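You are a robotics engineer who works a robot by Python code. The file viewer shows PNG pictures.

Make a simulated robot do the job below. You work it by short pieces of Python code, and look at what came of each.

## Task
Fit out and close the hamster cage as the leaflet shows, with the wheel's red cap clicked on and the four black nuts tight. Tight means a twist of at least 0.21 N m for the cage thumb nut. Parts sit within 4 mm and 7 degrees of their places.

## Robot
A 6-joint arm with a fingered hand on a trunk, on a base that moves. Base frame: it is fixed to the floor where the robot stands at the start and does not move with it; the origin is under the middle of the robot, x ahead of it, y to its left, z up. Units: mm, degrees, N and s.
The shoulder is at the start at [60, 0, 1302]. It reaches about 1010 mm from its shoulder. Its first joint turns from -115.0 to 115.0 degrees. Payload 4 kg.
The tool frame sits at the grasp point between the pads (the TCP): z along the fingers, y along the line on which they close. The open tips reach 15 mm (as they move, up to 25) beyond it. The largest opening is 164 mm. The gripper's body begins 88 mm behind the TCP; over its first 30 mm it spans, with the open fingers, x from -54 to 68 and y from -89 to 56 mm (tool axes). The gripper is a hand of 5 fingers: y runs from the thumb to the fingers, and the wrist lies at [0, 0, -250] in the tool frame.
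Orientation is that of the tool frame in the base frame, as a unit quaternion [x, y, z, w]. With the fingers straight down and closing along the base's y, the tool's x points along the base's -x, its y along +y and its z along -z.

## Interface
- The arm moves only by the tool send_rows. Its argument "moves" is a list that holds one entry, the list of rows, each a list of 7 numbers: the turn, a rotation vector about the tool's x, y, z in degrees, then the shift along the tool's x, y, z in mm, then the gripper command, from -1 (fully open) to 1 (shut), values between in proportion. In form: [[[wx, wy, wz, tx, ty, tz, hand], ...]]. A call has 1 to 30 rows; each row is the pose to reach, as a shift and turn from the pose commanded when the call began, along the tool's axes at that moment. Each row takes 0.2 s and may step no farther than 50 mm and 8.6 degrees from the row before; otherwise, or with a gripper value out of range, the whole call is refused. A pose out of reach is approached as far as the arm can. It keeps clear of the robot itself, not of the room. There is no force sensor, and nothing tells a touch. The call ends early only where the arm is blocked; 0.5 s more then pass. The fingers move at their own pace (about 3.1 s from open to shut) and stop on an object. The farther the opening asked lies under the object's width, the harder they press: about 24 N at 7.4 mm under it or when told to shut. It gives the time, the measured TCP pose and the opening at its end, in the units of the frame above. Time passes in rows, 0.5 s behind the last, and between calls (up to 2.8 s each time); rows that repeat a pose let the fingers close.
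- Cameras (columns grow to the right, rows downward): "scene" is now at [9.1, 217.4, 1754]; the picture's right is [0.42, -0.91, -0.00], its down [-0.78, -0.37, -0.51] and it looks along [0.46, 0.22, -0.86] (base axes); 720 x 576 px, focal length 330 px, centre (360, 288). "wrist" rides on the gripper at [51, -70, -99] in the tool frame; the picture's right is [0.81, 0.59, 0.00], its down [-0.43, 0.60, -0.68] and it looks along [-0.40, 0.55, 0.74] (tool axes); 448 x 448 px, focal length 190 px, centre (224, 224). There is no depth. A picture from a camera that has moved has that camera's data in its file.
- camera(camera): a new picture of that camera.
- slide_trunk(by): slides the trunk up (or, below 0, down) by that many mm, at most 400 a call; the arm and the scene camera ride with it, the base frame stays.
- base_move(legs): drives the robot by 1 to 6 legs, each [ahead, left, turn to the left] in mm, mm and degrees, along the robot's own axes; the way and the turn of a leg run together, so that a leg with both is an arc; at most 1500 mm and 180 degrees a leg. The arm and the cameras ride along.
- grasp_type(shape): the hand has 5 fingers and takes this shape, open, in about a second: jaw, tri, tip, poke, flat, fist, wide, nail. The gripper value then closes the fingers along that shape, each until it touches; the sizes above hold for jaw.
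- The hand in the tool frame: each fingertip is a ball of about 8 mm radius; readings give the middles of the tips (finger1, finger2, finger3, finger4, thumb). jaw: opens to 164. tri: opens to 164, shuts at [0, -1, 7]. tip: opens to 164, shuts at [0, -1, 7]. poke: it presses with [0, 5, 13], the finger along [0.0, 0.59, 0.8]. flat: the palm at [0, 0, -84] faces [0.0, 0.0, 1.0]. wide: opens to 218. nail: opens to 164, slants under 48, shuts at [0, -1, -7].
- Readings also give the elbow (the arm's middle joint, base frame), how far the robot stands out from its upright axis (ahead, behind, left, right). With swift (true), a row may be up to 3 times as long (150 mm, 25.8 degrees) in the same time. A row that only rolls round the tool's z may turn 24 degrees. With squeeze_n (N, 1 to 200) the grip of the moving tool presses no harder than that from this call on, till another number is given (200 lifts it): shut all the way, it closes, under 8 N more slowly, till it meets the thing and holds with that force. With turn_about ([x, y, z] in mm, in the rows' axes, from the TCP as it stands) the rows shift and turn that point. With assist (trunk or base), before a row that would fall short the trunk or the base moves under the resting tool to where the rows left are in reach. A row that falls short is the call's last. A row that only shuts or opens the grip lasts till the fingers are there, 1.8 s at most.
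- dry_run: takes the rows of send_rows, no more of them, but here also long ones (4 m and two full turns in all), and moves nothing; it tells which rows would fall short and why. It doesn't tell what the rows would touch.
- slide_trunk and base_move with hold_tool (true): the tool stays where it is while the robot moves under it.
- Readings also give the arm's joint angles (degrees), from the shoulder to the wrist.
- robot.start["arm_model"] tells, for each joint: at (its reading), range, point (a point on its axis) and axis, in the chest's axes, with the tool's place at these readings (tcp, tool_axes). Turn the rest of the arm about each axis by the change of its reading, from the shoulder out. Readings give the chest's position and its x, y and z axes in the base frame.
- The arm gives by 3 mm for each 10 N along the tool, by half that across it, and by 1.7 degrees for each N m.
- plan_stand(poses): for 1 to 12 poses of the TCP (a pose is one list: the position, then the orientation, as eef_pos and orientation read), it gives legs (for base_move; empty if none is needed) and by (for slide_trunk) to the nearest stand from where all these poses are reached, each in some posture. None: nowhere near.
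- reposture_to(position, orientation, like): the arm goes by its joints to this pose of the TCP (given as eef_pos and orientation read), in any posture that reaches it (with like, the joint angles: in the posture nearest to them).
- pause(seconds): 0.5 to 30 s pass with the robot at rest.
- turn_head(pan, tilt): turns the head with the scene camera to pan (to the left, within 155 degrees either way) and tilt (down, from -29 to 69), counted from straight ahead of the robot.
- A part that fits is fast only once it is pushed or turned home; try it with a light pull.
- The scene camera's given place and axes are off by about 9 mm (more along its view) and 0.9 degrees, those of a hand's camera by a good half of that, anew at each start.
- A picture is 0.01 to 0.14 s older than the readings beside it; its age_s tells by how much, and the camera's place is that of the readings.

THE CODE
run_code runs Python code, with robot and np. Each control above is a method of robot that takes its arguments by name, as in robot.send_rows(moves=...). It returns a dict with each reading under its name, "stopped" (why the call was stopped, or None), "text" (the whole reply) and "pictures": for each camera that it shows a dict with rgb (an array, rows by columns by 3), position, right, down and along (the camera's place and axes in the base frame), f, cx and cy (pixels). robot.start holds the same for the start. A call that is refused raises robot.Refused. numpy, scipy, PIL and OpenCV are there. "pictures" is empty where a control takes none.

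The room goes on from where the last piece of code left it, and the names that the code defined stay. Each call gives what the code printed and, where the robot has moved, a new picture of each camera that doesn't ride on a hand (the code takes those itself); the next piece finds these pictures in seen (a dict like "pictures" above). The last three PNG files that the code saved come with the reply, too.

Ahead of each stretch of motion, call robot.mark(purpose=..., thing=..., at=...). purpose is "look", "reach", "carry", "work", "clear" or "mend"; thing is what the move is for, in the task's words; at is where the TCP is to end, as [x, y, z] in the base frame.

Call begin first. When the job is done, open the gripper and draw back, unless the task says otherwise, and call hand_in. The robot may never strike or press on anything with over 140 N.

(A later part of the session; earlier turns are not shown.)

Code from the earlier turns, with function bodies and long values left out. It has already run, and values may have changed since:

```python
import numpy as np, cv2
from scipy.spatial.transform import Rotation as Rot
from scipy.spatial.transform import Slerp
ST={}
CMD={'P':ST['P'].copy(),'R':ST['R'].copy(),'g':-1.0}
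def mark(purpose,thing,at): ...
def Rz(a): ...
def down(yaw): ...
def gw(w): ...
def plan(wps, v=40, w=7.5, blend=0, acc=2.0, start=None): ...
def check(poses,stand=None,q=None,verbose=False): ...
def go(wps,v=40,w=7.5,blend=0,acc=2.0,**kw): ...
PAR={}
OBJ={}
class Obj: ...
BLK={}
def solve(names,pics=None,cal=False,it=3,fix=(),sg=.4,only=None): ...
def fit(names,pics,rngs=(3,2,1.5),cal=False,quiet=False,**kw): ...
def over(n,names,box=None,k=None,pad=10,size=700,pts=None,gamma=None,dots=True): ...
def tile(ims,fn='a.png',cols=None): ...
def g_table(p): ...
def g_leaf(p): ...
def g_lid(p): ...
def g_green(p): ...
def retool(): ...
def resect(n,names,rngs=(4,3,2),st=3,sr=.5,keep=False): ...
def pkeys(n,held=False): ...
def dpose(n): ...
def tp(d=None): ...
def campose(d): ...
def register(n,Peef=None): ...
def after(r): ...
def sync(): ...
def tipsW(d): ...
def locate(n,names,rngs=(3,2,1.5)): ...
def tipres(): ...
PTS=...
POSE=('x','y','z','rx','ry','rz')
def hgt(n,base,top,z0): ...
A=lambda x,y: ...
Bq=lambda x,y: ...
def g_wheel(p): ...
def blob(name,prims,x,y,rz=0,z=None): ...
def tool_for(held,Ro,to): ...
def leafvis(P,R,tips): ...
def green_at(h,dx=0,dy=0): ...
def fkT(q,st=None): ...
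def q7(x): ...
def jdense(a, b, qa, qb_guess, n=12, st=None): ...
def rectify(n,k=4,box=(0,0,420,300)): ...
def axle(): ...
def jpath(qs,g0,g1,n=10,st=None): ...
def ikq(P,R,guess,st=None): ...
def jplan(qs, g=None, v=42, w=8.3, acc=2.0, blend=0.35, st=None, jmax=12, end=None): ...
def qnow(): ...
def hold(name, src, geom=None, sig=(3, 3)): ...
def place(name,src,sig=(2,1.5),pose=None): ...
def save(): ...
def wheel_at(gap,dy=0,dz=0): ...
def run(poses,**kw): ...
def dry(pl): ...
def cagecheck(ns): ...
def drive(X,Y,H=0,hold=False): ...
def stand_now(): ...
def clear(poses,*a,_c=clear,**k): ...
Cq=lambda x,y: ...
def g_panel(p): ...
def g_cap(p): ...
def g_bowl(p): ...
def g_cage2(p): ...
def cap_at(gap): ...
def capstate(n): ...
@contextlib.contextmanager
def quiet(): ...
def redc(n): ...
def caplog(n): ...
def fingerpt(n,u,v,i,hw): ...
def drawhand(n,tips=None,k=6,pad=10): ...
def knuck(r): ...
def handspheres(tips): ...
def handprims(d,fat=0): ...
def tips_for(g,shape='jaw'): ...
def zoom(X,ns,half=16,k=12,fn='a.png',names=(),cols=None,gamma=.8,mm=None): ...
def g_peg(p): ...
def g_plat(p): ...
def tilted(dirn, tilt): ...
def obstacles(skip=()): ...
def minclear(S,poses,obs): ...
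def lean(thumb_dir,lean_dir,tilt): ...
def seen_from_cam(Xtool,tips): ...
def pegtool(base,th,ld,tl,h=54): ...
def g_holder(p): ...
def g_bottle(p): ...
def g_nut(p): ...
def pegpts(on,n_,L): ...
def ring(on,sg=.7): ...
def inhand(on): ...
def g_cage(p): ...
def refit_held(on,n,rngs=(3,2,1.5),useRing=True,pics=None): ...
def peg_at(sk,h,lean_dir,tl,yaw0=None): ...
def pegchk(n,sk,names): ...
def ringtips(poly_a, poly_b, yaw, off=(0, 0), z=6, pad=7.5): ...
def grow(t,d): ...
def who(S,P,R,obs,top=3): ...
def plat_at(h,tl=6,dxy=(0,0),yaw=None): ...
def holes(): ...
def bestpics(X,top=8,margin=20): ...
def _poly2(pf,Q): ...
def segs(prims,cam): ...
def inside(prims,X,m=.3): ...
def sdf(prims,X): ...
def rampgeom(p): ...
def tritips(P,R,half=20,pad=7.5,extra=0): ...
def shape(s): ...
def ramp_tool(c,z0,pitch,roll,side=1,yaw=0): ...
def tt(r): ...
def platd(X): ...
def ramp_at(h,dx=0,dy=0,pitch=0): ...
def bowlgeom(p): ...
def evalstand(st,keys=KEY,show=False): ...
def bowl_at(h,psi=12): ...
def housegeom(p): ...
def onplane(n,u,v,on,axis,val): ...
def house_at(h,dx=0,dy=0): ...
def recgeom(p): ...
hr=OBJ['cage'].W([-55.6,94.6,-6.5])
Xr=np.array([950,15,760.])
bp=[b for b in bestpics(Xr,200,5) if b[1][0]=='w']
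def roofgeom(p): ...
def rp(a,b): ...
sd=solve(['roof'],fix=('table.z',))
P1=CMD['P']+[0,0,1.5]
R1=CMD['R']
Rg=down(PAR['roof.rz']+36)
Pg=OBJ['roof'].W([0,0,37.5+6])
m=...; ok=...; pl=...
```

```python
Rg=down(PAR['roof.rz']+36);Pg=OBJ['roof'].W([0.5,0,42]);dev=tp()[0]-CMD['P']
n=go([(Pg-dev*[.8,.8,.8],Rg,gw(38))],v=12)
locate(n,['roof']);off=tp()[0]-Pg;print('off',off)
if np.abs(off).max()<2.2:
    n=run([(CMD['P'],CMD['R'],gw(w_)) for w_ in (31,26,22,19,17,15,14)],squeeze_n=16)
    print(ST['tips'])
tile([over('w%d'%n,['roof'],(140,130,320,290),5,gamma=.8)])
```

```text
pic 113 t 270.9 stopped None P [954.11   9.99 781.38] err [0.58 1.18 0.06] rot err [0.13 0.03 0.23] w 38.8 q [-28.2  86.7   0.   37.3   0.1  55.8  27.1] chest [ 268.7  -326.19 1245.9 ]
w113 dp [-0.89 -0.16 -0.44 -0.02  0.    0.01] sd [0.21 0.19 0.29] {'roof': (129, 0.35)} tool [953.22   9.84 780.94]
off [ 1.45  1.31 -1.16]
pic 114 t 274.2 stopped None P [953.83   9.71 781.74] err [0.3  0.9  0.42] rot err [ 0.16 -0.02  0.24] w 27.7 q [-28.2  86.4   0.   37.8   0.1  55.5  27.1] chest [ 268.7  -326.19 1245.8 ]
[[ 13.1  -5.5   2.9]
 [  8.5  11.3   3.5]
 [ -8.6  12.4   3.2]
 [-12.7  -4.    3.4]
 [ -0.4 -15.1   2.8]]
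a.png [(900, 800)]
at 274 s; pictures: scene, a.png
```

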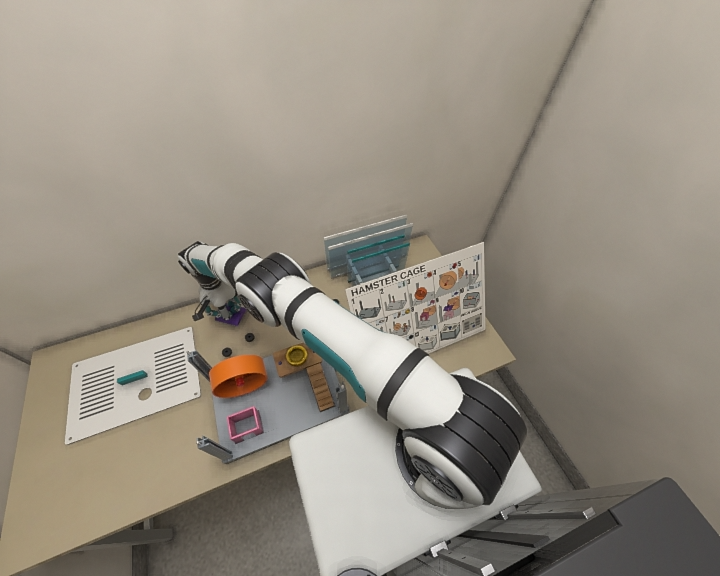

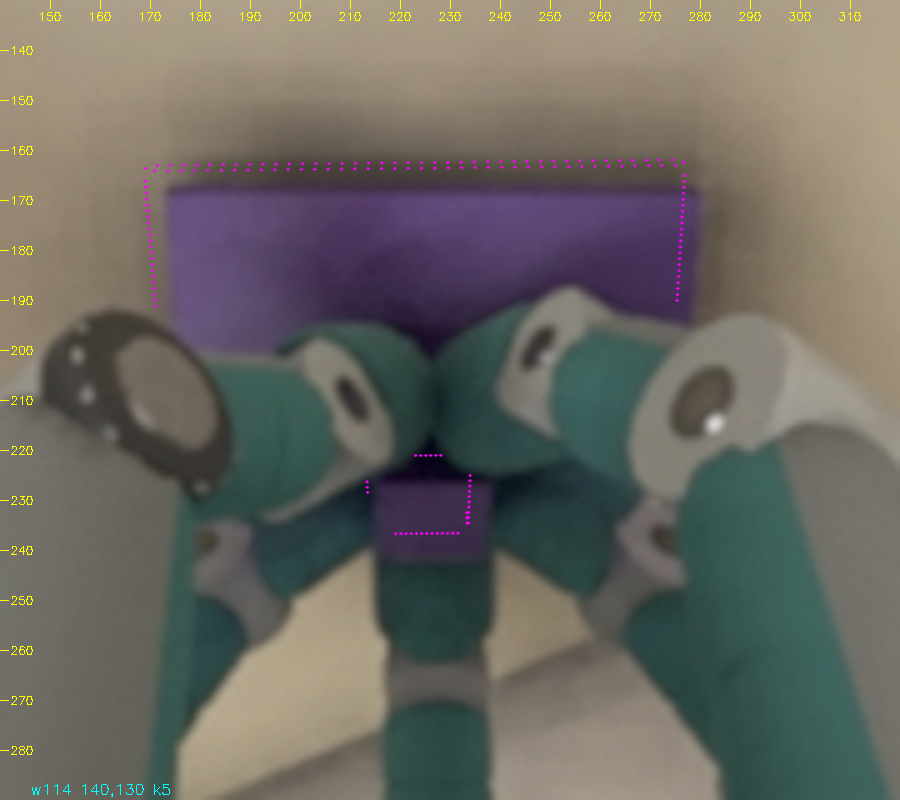

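```python
hold('roofH','roof',sig=(5,3))
for (a,b,u,v) in ((-1,-1,173.3,168.3),(-1,1,280.3,168.7)): PTS.append(('roofH',rp(a,b),'w114',u,v,.5))
for (a,b,u,v) in ((-1,-1,214.7,226.3),(-1,1,238.3,226.3),(1,-1,215.5,242.3),(1,1,237.7,242.3)): PTS.append(('roofH',lambda p,a=a,b=b:np.array([a*p.k,b*p.k2,p.hk]),'w114',u,v,.6))
solve(['roofH'],only=POSE);inhand('roofH')
fit(['roofH'],['w114','s114'],(1.5,1.5),only=POSE);inhand('roofH')
Rhp,thp=OBJ['houseP'].pose();ht=np.array([*(OBJ['houseP'].W([0,0,55])[:2]),754.4+55.3]);hyaw=np.degrees(np.arctan2(Rhp[1,0],Rhp[0,0]))+90;print(ht,hyaw)
def roof_at(h,dx=0,dy=0): return tool_for('roofH',Rz(hyaw),ht+[dx,dy,h-7.9])
Ph,Rh=roof_at(24)
P0=CMD['P'].copy();R0=CMD['R'];Rm=Slerp([0,1],Rot.from_matrix([R0,Rh]))
wps=[(P0+[-3,0,45],R0,None,.5),(np.array([890,0,960]),Rm(.2).as_matrix()),(np.array([740,-10,1010]),Rm(.6).as_matrix()),(Ph+[15,-8,120],Rh),(Ph+[1,-2,40],Rh,None,.8),(Ph,Rh,None,.45)]
pl=plan(wps,v=42,w=8.3,blend=.8)
m=clear(pl,held='roofH',tips=ST['tips'],skip=('table',));ok=dry(pl[:30]);check(pl)
tile([over('w114',['roofH'],(140,130,320,290),5,gamma=.8)],'b.png')
if ok and m>7 and len(pl)<=30:
    mark('carry','purple roof',roof_at(0)[0])
    n=run(pl);print(ST['tips'])
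    locate(n,['cage','houseP'])
    fit(['roofH'],['w%d'%n],(2,1.5),only=POSE);inhand('roofH');print(OBJ['roofH'].W([0,0,7.9])-ht,tp()[0]-CMD['P'])
    tile([over('w%d'%n,['roofH','houseP','cage'],(130,80,330,280),5,gamma=.8),over('s%d'%n,['roofH','houseP'],(205,385,285,465),12,gamma=.8)])
```

```text
roofH world origin [955.42   9.05 744.23] axis [-0.04  0.02  1.  ] tilt from vertical 2.6 | in tool [-0.8   1.56 37.51] axis [ 0.02 -0.04 -1.  ] tilt 2.7
roofH {'x': '-0.80+-0.29', 'y': '1.43+-0.26', 'z': '38.37+-0.50', 'rx': '-1.15+-0.65', 'ry': '-0.23+-0.56', 'rz': '0.62+-0.47', 'a': np.float64(33.93), 'b': np.float64(39.9), 'h': np.float64(27.12), 'z0': np.float64(7.95), 'e': np.float64(1.94), 'k': np.float64(7.8), 'k2': np.float64(7.34), 'hk': np.float64(44.36)}
roofH     {'w114': (103, 0.3), 's114': (15, 0.48)}
roofH world origin [955.29   9.05 743.37] axis [-0.02  0.    1.  ] tilt from vertical 1.2 | in tool [-0.8   1.43 38.37] axis [ 0.01 -0.02 -1.  ] tilt 1.2
[585.49  17.73 809.7 ] 0.8291436471519518
clear: cage/k1 8.3@19, cage/f1 9.3@19, cage/held 13.8@19, wheelP/k3 17.7@18, wheelP/f3 18.7@18, studs/k1 21.5@16.5, studs/f1 22.5@16.5, studs/palm 22.5@19
dry: ['every row is in reach']
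20 rows; max err 0.0 qmin [-52.93  25.68  38.39   0.02  20.22  11.99] qmax [-28.3   86.03 121.95   2.12  55.66  27.33] max step 8.483504248649297 end [-52.93  41.89 118.93   2.12  20.22  13.15]
b.png [(900, 800)]
pic 115 t 279.4 stopped None P [586.08  16.93 863.34] err [ 1.45 -0.8  -0.85] rot err [-0.02  0.41 -0.29] w 26.5 q [-52.4  42.1   0.  118.5   2.7  20.6  12.4] chest [ 265.74 -324.44 1245.8 ]
[[ 12.7  -3.5   2.8]
 [  8.7  10.7   2.1]
 [ -8.6  12.4   3.2]
 [-12.7  -4.    3.4]
 [  0.  -14.5   4. ]]
w115 dp [ 0.07 -0.54 -1.52 -0.    0.02  0.04] sd [0.06 0.1  0.1 ] {'cage': (302, 0.19), 'houseP': (66, 0.39)} tool [586.16  16.39 861.83]
roofH {'x': '-0.96+-0.39', 'y': '3.12+-0.31', 'z': '39.22+-0.47', 'rx': '-2.31+-0.70', 'ry': '0.29+-0.66', 'rz': '1.51+-0.91', 'a': np.float64(33.93), 'b': np.float64(39.9), 'h': np.float64(27.12), 'z0': np.float64(7.95), 'e': np.float64(1.94), 'k': np.float64(7.8), 'k2': np.float64(7.34), 'hk': np.float64(44.36)}
roofH     {'w115': (101, 0.4)}
roofH world origin [588.14  17.27 822.53] axis [-0.   -0.02  1.  ] tilt from vertical 1.1 | in tool [-0.96  3.12 39.22] axis [-0.   -0.04 -1.  ] tilt 2.3
[ 2.62 -0.6  20.73] [ 1.52 -1.33 -2.36]
a.png [(1000, 1000), (960, 960)]
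at 279 s; pictures: scene, b.png, a.png
```

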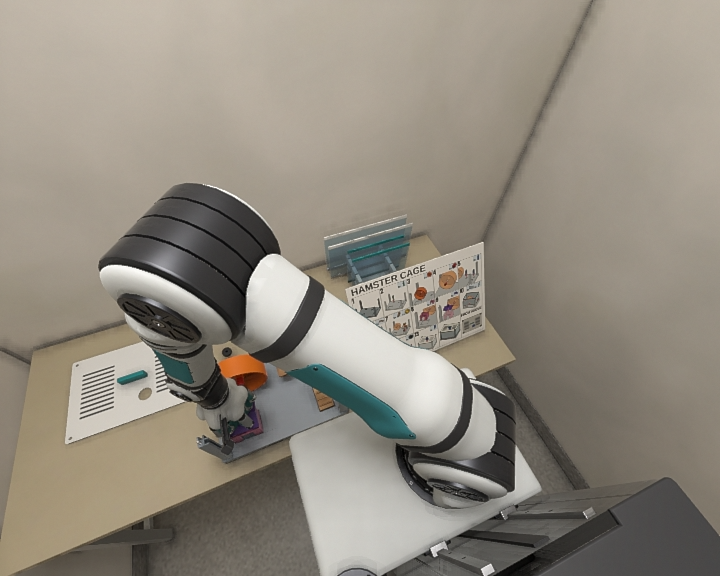

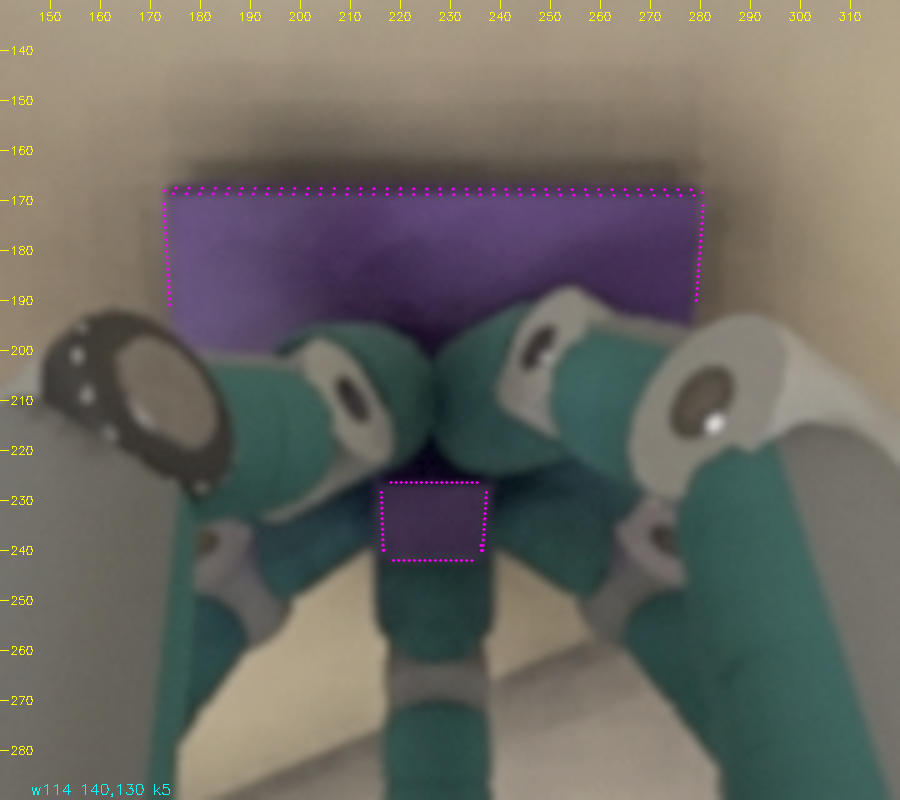

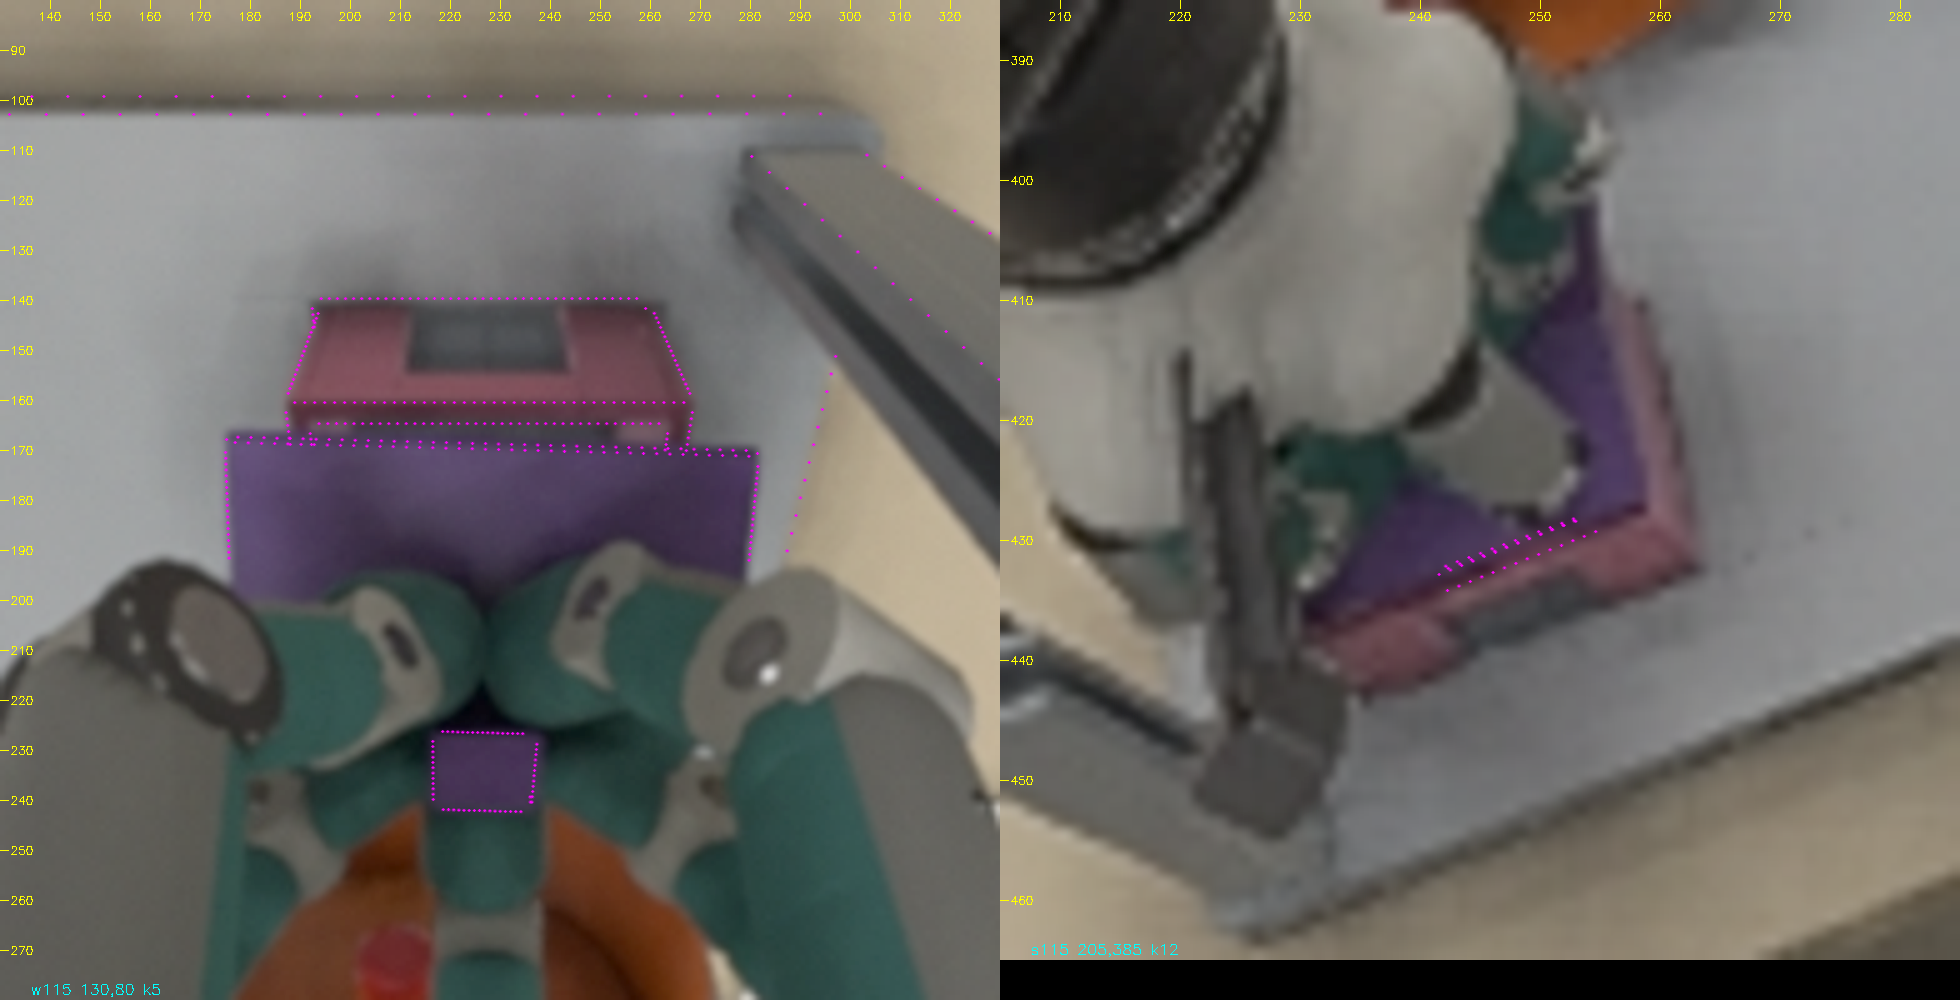

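```python
P,R=roof_at(10);dev=tp()[0]-CMD['P']
n=go([(P-dev*.8,R,None)],v=6)
locate(n,['cage','houseP']);fit(['roofH'],['w%d'%n],(1.5,1.5),only=POSE,quiet=True);inhand('roofH');off=OBJ['roofH'].W([0,0,7.9])-ht;print(off,tp()[0]-CMD['P'])
im0=over('w%d'%n,['roofH','houseP'],(160,130,300,260),6,gamma=.8)
if np.abs(off[:2]).max()<1.6:
    n=go([(CMD['P']+[-off[0]*.6,-off[1]*.6,-off[2]-2.5],R,None)],v=5)
    locate(n,['cage','houseP']);fit(['roofH'],['w%d'%n],(1.5,1.5),only=POSE,quiet=True);inhand('roofH');off=OBJ['roofH'].W([0,0,7.9])-ht;print(off,tp()[0]-CMD['P'],ST['tips'].ravel())
tile([im0,over('w%d'%n,['roofH','houseP'],(160,130,300,260),6,gamma=.8)])
```

```text
pic 116 t 280.7 stopped None P [583.83  19.82 851.94] err [ 1.39  1.22 -1.06] rot err [0.06 0.17 0.22] w 27.6 q [-52.9  44.    0.  117.    1.9  21.1  12.4] chest [ 265.6  -324.46 1245.7 ]
w116 dp [-0.02 -1.25 -0.51  0.03  0.07 -0.15] sd [0.07 0.11 0.12] {'cage': (287, 0.25), 'houseP': (38, 0.63)} tool [583.8   18.57 851.44]
roofH world origin [585.35  18.15 812.37] axis [0.   0.02 1.  ] tilt from vertical 1.4 | in tool [-1.41  2.6  38.99] axis [ 0.02 -0.03 -1.  ] tilt 2.0
[-0.14  0.61 10.57] [ 1.36 -0.04 -1.56]
pic 117 t 282.2 stopped None P [583.88  20.35 842.63] err [1.36 2.11 2.7 ] rot err [0.08 0.2  0.13] w 27.3 q [-53.   45.7   0.  116.2   1.9  20.3  12.5] chest [ 265.42 -326.11 1246.6 ]
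w117 dp [-0.02 -0.68 -1.37  0.    0.1  -0.03] sd [0.07 0.13 0.24] {'cage': (280, 0.22), 'houseP': (3, 0.93)} tool [583.86  19.67 841.26]
roofH world origin [585.77  20.23 801.85] axis [-0.   -0.02  1.  ] tilt from vertical 1.3 | in tool [-0.89  3.54 39.28] axis [-0.01 -0.06 -1.  ] tilt 3.5
[0.26 2.33 0.05] [1.34 1.43 1.33] [ 12.7  -3.5   2.8   8.7  10.7   2.1  -8.5  13.    2.  -12.7  -4.    3.4  -0.3 -15.8   3. ]
a.png [(840, 780), (840, 780)]
at 282 s; pictures: scene, a.png
```

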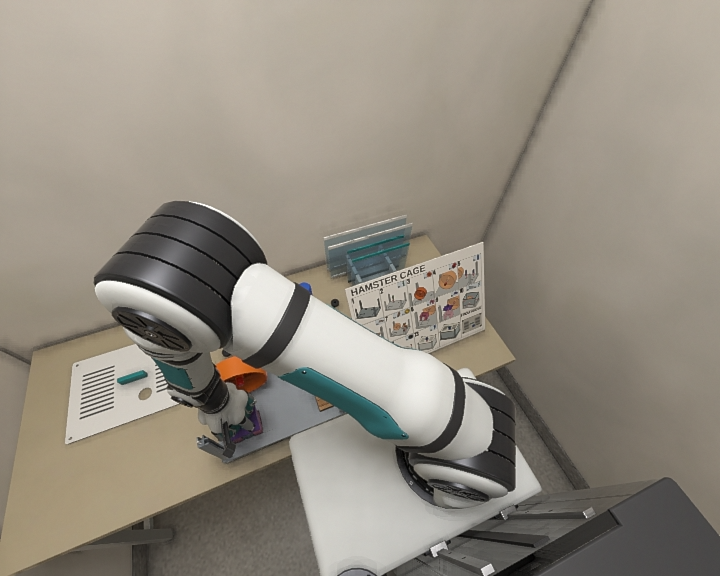

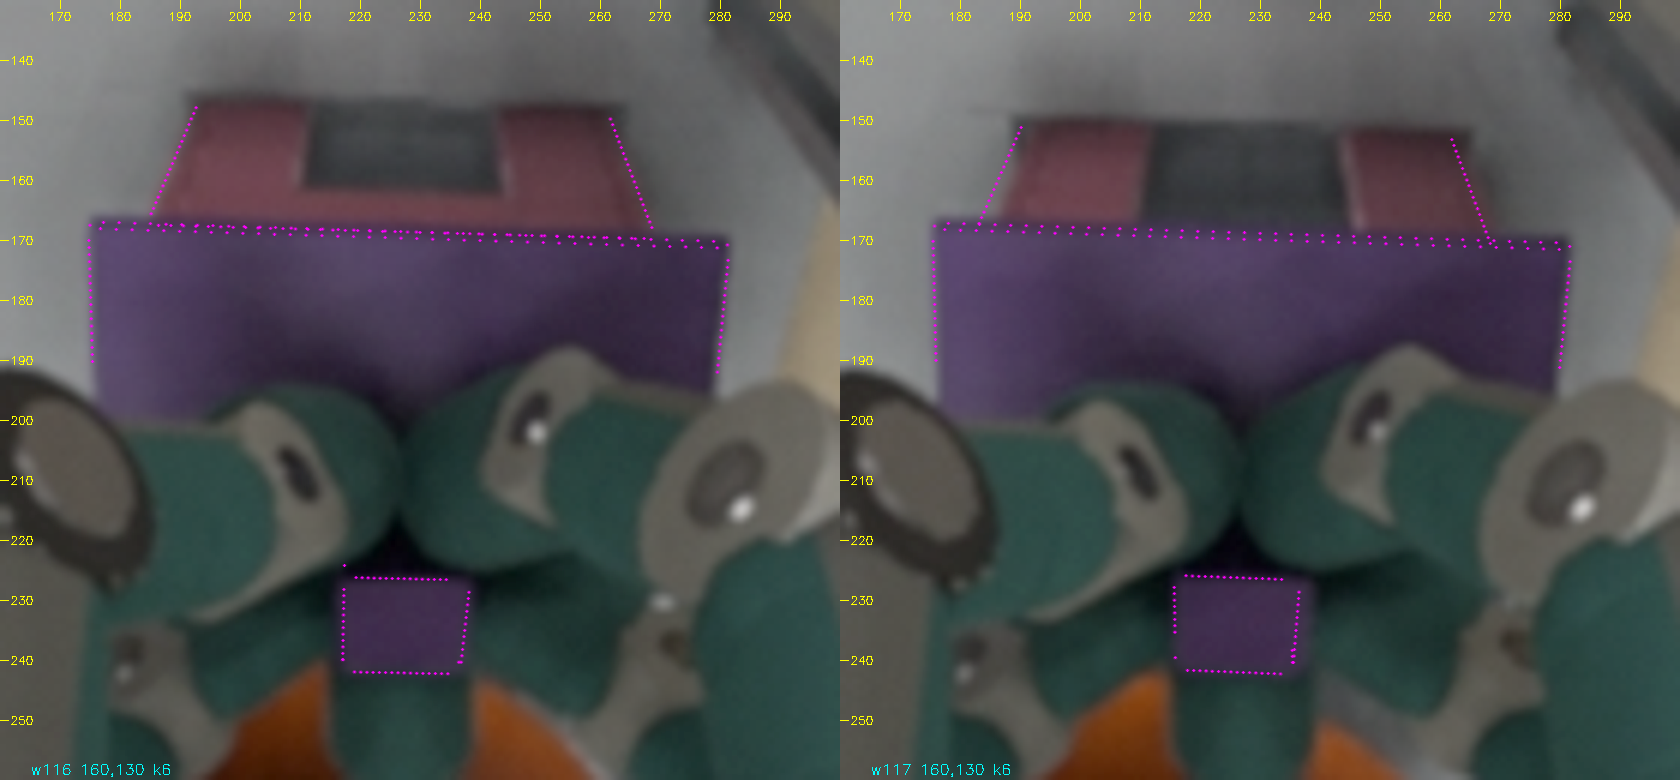

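```python
place('roofP','roofH');OBJ['roofH'].pics=[114,117]
P1=CMD['P']+[0,0,2.5];R1=CMD['R']
pl=[(P1,R1,gw(24)),(P1,R1,gw(32)),(P1+[0,0,1],R1,gw(36))]
pl+=plan([(P1+[0,-1,25],R1,gw(36),.6),(P1+[10,-14,90],R1,gw(36)),(P1+[45,-50,165],down(25),gw(32))],v=44,start=pl[-1],blend=.6)
m=clear(pl[2:],skip=('table','roofP'));ok=dry(pl)
if ok and m>4:
    mark('clear','purple roof',pl[-1][0])
    n=run(pl)
    locate(n,['cage']);locate('s%d'%n,['cage']);fit(['houseP','roofP'],['w%d'%n,'s%d'%n],(2,1.5),only=POSE)
    print(OBJ['houseP'].W([0,0,0])-hr,OBJ['roofP'].W([0,0,7.9])-OBJ['houseP'].W([0,0,55.3]),OBJ['roofP'].pose()[0])
    zoom(OBJ['roofP'].W([0,0,0]),['w%d'%n,'s%d'%n],half=50,k=8,mm=80,names=['roofP','houseP'])
save()
```

```text
clear: cage/k1 3.5@0, cage/f1 4.5@0, cage/palm 10.4@0, wheelP/k3 12.1@2, wheelP/f3 13.1@2, studs/palm 18.7@0, studs/k1 18.9@2, houseP/f2 19.3@0, houseP/f3 19.4@0, houseP/f1 20.6@0, studs/f1 20.7@2.5, houseP/f4 20.8@0, houseP/th 21.5@0
dry: ['every row is in reach']
at 282 s; pictures: scene
```

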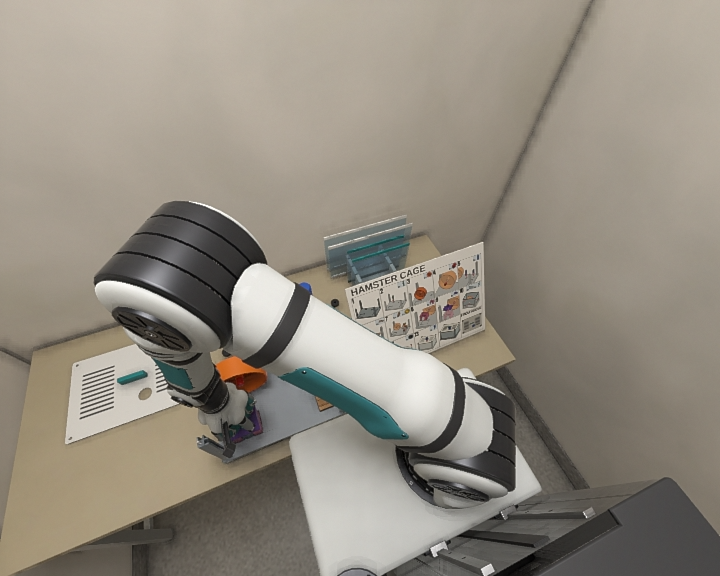

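```python
tile([over('w97',[],(230,0,400,90),7,gamma=.8),over('s117',[],(315,205,425,295),7,gamma=.8),over('w98',[],(300,0,448,260),4,gamma=.8),over('s94',[],(430,110,550,210),8,gamma=.8),over('s72',[],(430,110,550,215),8,gamma=.8)],'b.png',cols=2)
```

```text
b.png [(1190, 630), (770, 630), (592, 1040), (960, 800), (960, 840)]
at 282 s; pictures: none, as the robot has not moved
```

View /workdir/runs/start0/b.png

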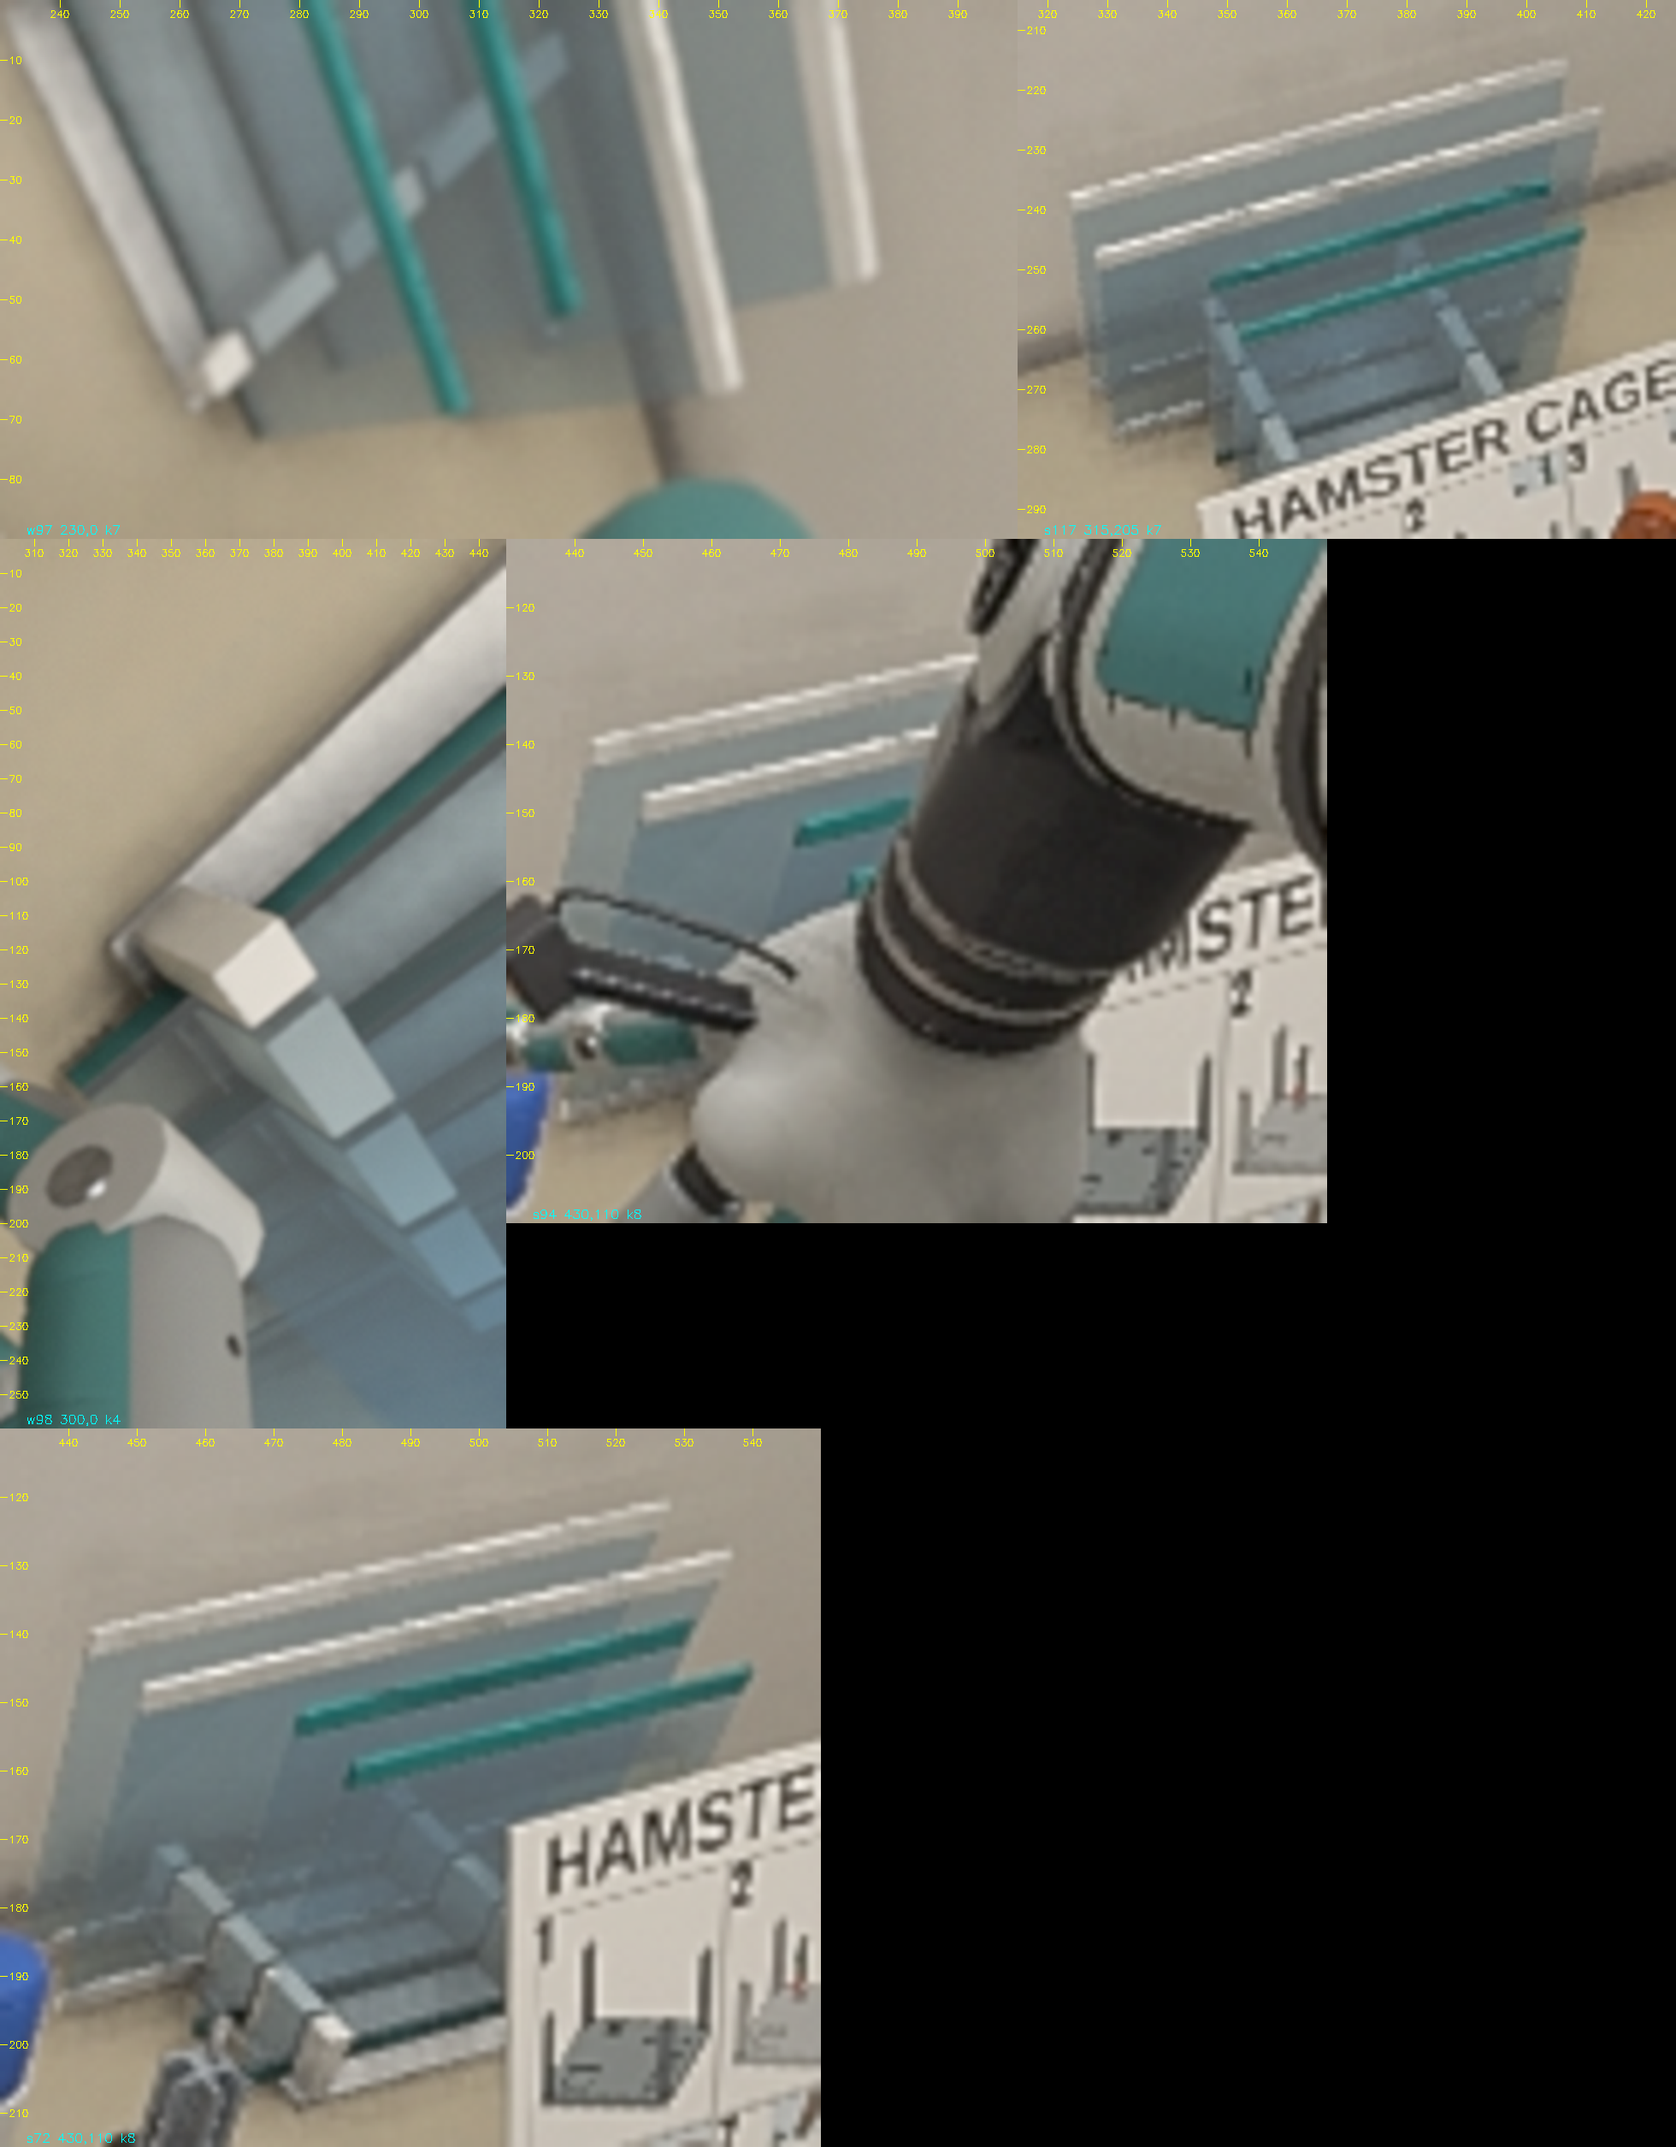

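```python
_sdf1=sdf
def sdf(prims,X): return _sdf1([('sbox',)+tuple(p[1:]) if p[0]=='gbox' else p for p in prims],X)
def pangeom(p):
    b=p.w/2;t=p.t/2
    return [('box',(-t,-b,-p.hs),(t,b,0)),('box',(-t,-b,-p.h),(t,b,-p.h+p.hs)),('gbox',(-t,-b,-p.h),(t,b,0)),('line',(0,-b,-p.hs-3),(0,-b,-p.h+p.hs+3)),('line',(0,b,-p.hs-3),(0,b,-p.h+p.hs+3))]
old={k:(OBJ[k].pose()) for k in ('L1','L2','S1','S2')}
for k in old: print(k,{a:round(PAR[v],2) for a,v in OBJ[k].keys.items()})
for k in [k for k in BLK if k[0] in old]: del BLK[k]
oldPTS=[p for p in PTS if p[0] in old];print([(p[0],p[2],p[3],p[4]) for p in oldPTS])
PTS[:]=[p for p in PTS if p[0] not in old]
for k in ('S2','S1','L2','L1'):
    t=old[k][1];pars=dict(x=(t[0],3),y=(t[1],3),z=(911,3),rx=(0,.3),ry=(0,2),rz=(1,1.5))
    if k=='S2': pars.update(t=(4,1),hs=(10,3),h=(168,3),w=(198,3))
    else: pars.update(t='S2.t',hs='S2.hs',h='S2.h',w='S2.w' if k=='S1' else (299,3) if k=='L2' else 'L2.w')
    Obj(k,pangeom,pars,pics=[0,999])
OBJ['rack'].geom=lambda p:[('sbox',(-80,-62,0),(80,-50,48)),('sbox',(-80,50,0),(80,62,48))]
pans=['S2','S1','L2','L1'];pp=['s117','s112','s97','s72','s73','w97','w30','w37','w98','w99','w65','w31','s29','s0']
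fit(pans,pp,(2,1.5,1.2),pp=[p for p in pp if p[0]=='w' and p not in('w97','w98','w99')])
tile([over('w97',pans,(230,0,400,90),6,gamma=.8),over('s117',pans,(315,205,425,295),7,gamma=.8),over('w37',pans,(200,60,448,330),4,gamma=.8),over('s72',pans,(430,110,550,215),8,gamma=.8)],'a.png',cols=2)
```

```text
L1 {'x': 1024.4, 'y': -490.5, 'z': 911.0, 'rx': 0.0, 'ry': 0.0, 'rz': 1.2, 'w': 299.0, 'h': 168.0, 't': 4.0}
L2 {'x': 981.8, 'y': -492.0, 'z': 911.0, 'rx': 0.0, 'ry': 0.0, 'rz': 1.4, 'w': 299.0, 'h': 168.0, 't': 4.0}
S1 {'x': 945.6, 'y': -492.2, 'z': 911.0, 'rx': 0.0, 'ry': 0.0, 'rz': 0.6, 'w': 198.0, 'h': 168.0, 't': 4.0}
S2 {'x': 907.6, 'y': -493.0, 'z': 911.0, 'rx': 0.0, 'ry': 0.0, 'rz': 1.1, 'w': 198.0, 'h': 168.0, 't': 4.0}
[]
S2 {'x': '905.49+-0.22', 'y': '-492.95+-0.25', 'z': '910.18+-0.32', 'rx': '0.30+-0.12', 'ry': '-0.17+-0.10', 'rz': '0.58+-0.08', 't': '3.30+-0.18', 'hs': '10.15+-0.22', 'h': '165.75+-0.45', 'w': '198.90+-0.31'}
S2     {'s117': (69, 0.2), 's112': (70, 0.22), 's97': (77, 0.23), 's72': (103, 0.28), 's73': (104, 0.32), 'w97': (135, 0.44), 'w30': (53, 0.58), 'w37': (121, 0.74), 'w98': (42, 0.66), 'w99': (23, 0.42), 'w65': (48, 0.24), 'w31': (55, 0.66), 's0': (77, 0.26)}
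S1 {'x': '943.21+-0.27', 'y': '-491.74+-0.29', 'z': '910.65+-0.36', 'rx': '-0.02+-0.15', 'ry': '-0.30+-0.11', 'rz': '0.37+-0.11', 't': '3.30+-0.18', 'hs': '10.15+-0.22', 'h': '165.75+-0.45', 'w': '198.90+-0.31'}
S1     {'s117': (98, 0.18), 's112': (97, 0.29), 's97': (114, 0.23), 's72': (104, 0.3), 's73': (102, 0.29), 'w97': (95, 0.28), 'w30': (10, 0.58), 'w37': (37, 0.5), 'w98': (16, 0.53), 'w99': (10, 0.33), 'w65': (53, 0.49), 'w31': (11, 0.37), 's0': (83, 0.26)}
L2 {'x': '979.80+-0.34', 'y': '-490.60+-0.31', 'z': '911.32+-0.39', 'rx': '-0.10+-0.12', 'ry': '0.52+-0.13', 'rz': '0.57+-0.08', 't': '3.30+-0.18', 'hs': '10.15+-0.22', 'h': '165.75+-0.45', 'w': '297.55+-0.30'}
L2     {'s117': (133, 0.3), 's112': (130, 0.35), 's97': (166, 0.33), 's72': (157, 0.3), 's73': (157, 0.29), 'w97': (93, 0.25), 'w30': (15, 0.41), 'w37': (55, 0.57), 'w99': (4, 0.45), 'w65': (51, 0.5), 'w31': (11, 0.49), 's0': (147, 0.35)}
L1 {'x': '1023.30+-0.36', 'y': '-490.21+-0.19', 'z': '911.73+-0.40', 'rx': '-0.28+-0.12', 'ry': '0.95+-0.15', 'rz': '0.35+-0.10', 't': '3.30+-0.18', 'hs': '10.15+-0.22', 'h': '165.75+-0.45', 'w': '297.55+-0.30'}
L1     {'s117': (112, 0.31), 's112': (113, 0.3), 's97': (137, 0.33), 's72': (149, 0.31), 's73': (148, 0.31), 'w97': (68, 0.22), 'w30': (60, 0.31), 'w37': (42, 0.58), 'w98': (21, 0.11), 'w99': (35, 0.23), 'w65': (42, 0.39), 'w31': (46, 0.31), 's0': (136, 0.32)}
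a.png [(1020, 540), (770, 630), (992, 1080), (960, 840)]
at 282 s; pictures: a.png
```

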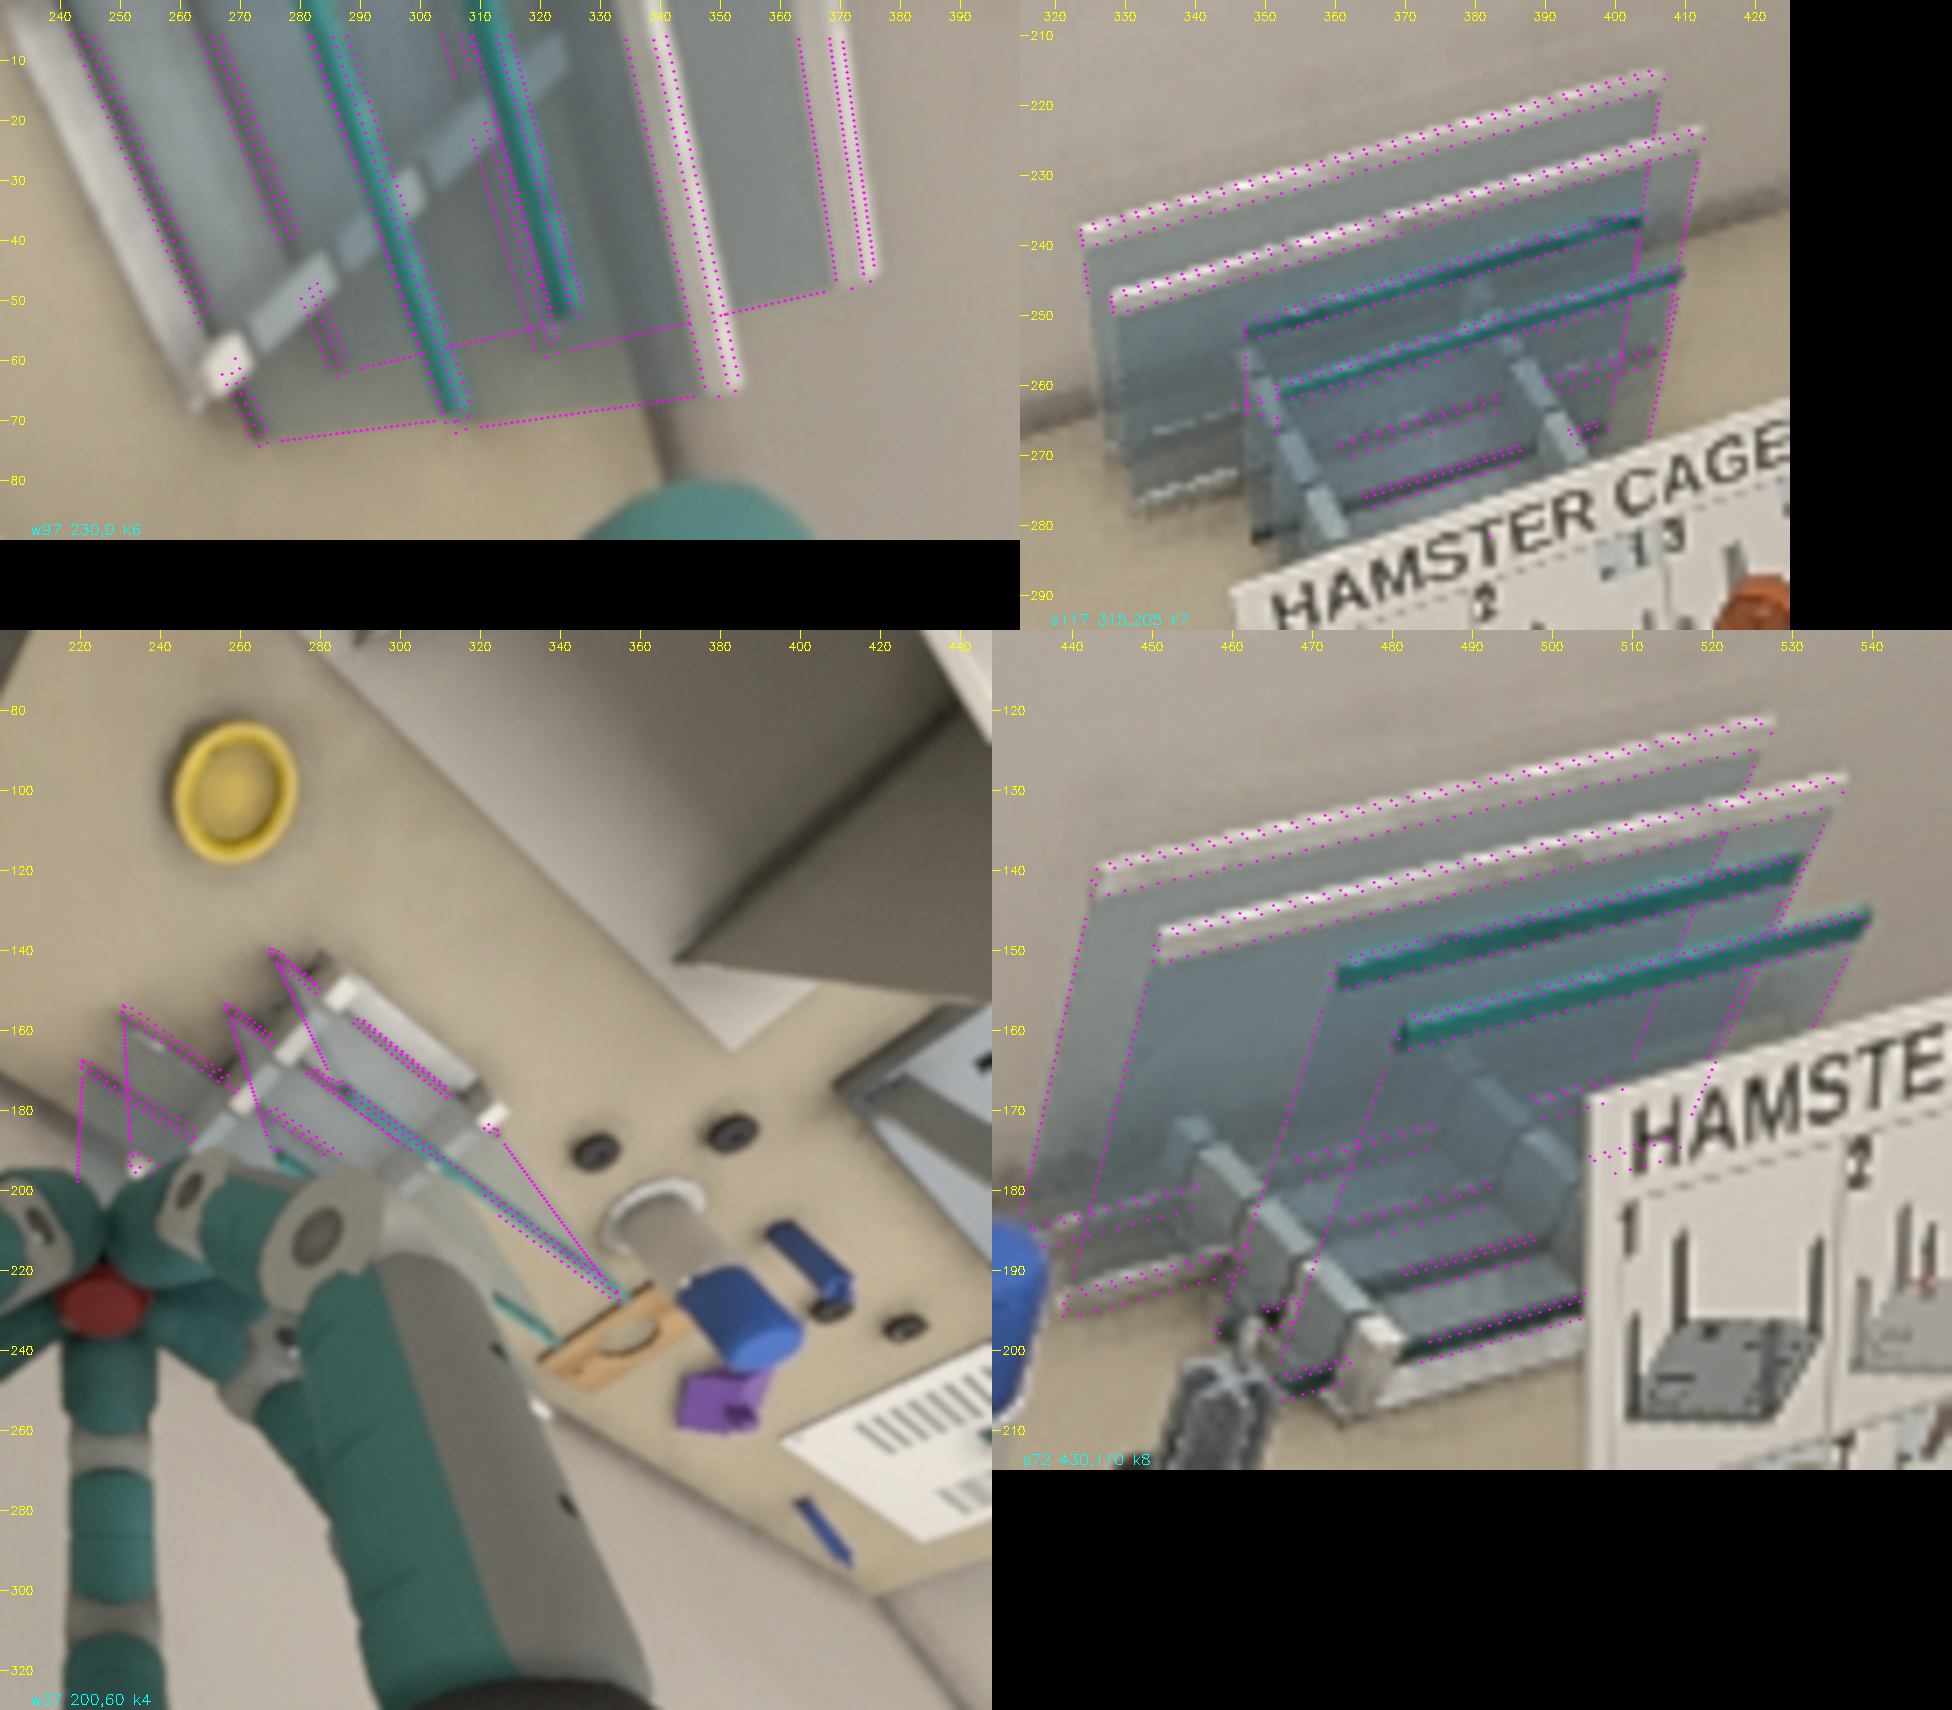

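```python
tile([over('w97',[],(220,100,448,280),4,gamma=.8),over('s117',[],(440,0,640,280),3,gamma=.8),over('s72',[],(0,130,180,290),4,gamma=.8),over('w98',[],(150,240,330,400),4,gamma=.8)],'a.png',cols=2)
print(OBJ['table'].geom(OBJ['table'].p()),OBJ['table'].pose())
```

```text
a.png [(912, 720), (600, 840), (720, 640), (720, 640)]
[('sbox', (0, np.float64(-774.8850042274614), np.float64(-28.24530264559816)), (575.0, np.float64(579.280117224166), 0)), ('line', (575.0, np.float64(-774.8850042274614), 0), (0, np.float64(-774.8850042274614), 0), (0, np.float64(579.280117224166), 0), (575.0, np.float64(579.280117224166), 0)), ('line', (0, np.float64(-774.8850042274614), np.float64(-28.24530264559816)), (0, np.float64(579.280117224166), np.float64(-28.24530264559816)))] (array([[ 1.  , -0.01,  0.  ],
       [ 0.01,  1.  ,  0.  ],
       [ 0.  ,  0.  ,  1.  ]]), array([481. ,   0. , 740.1]))
at 282 s; pictures: a.png
```

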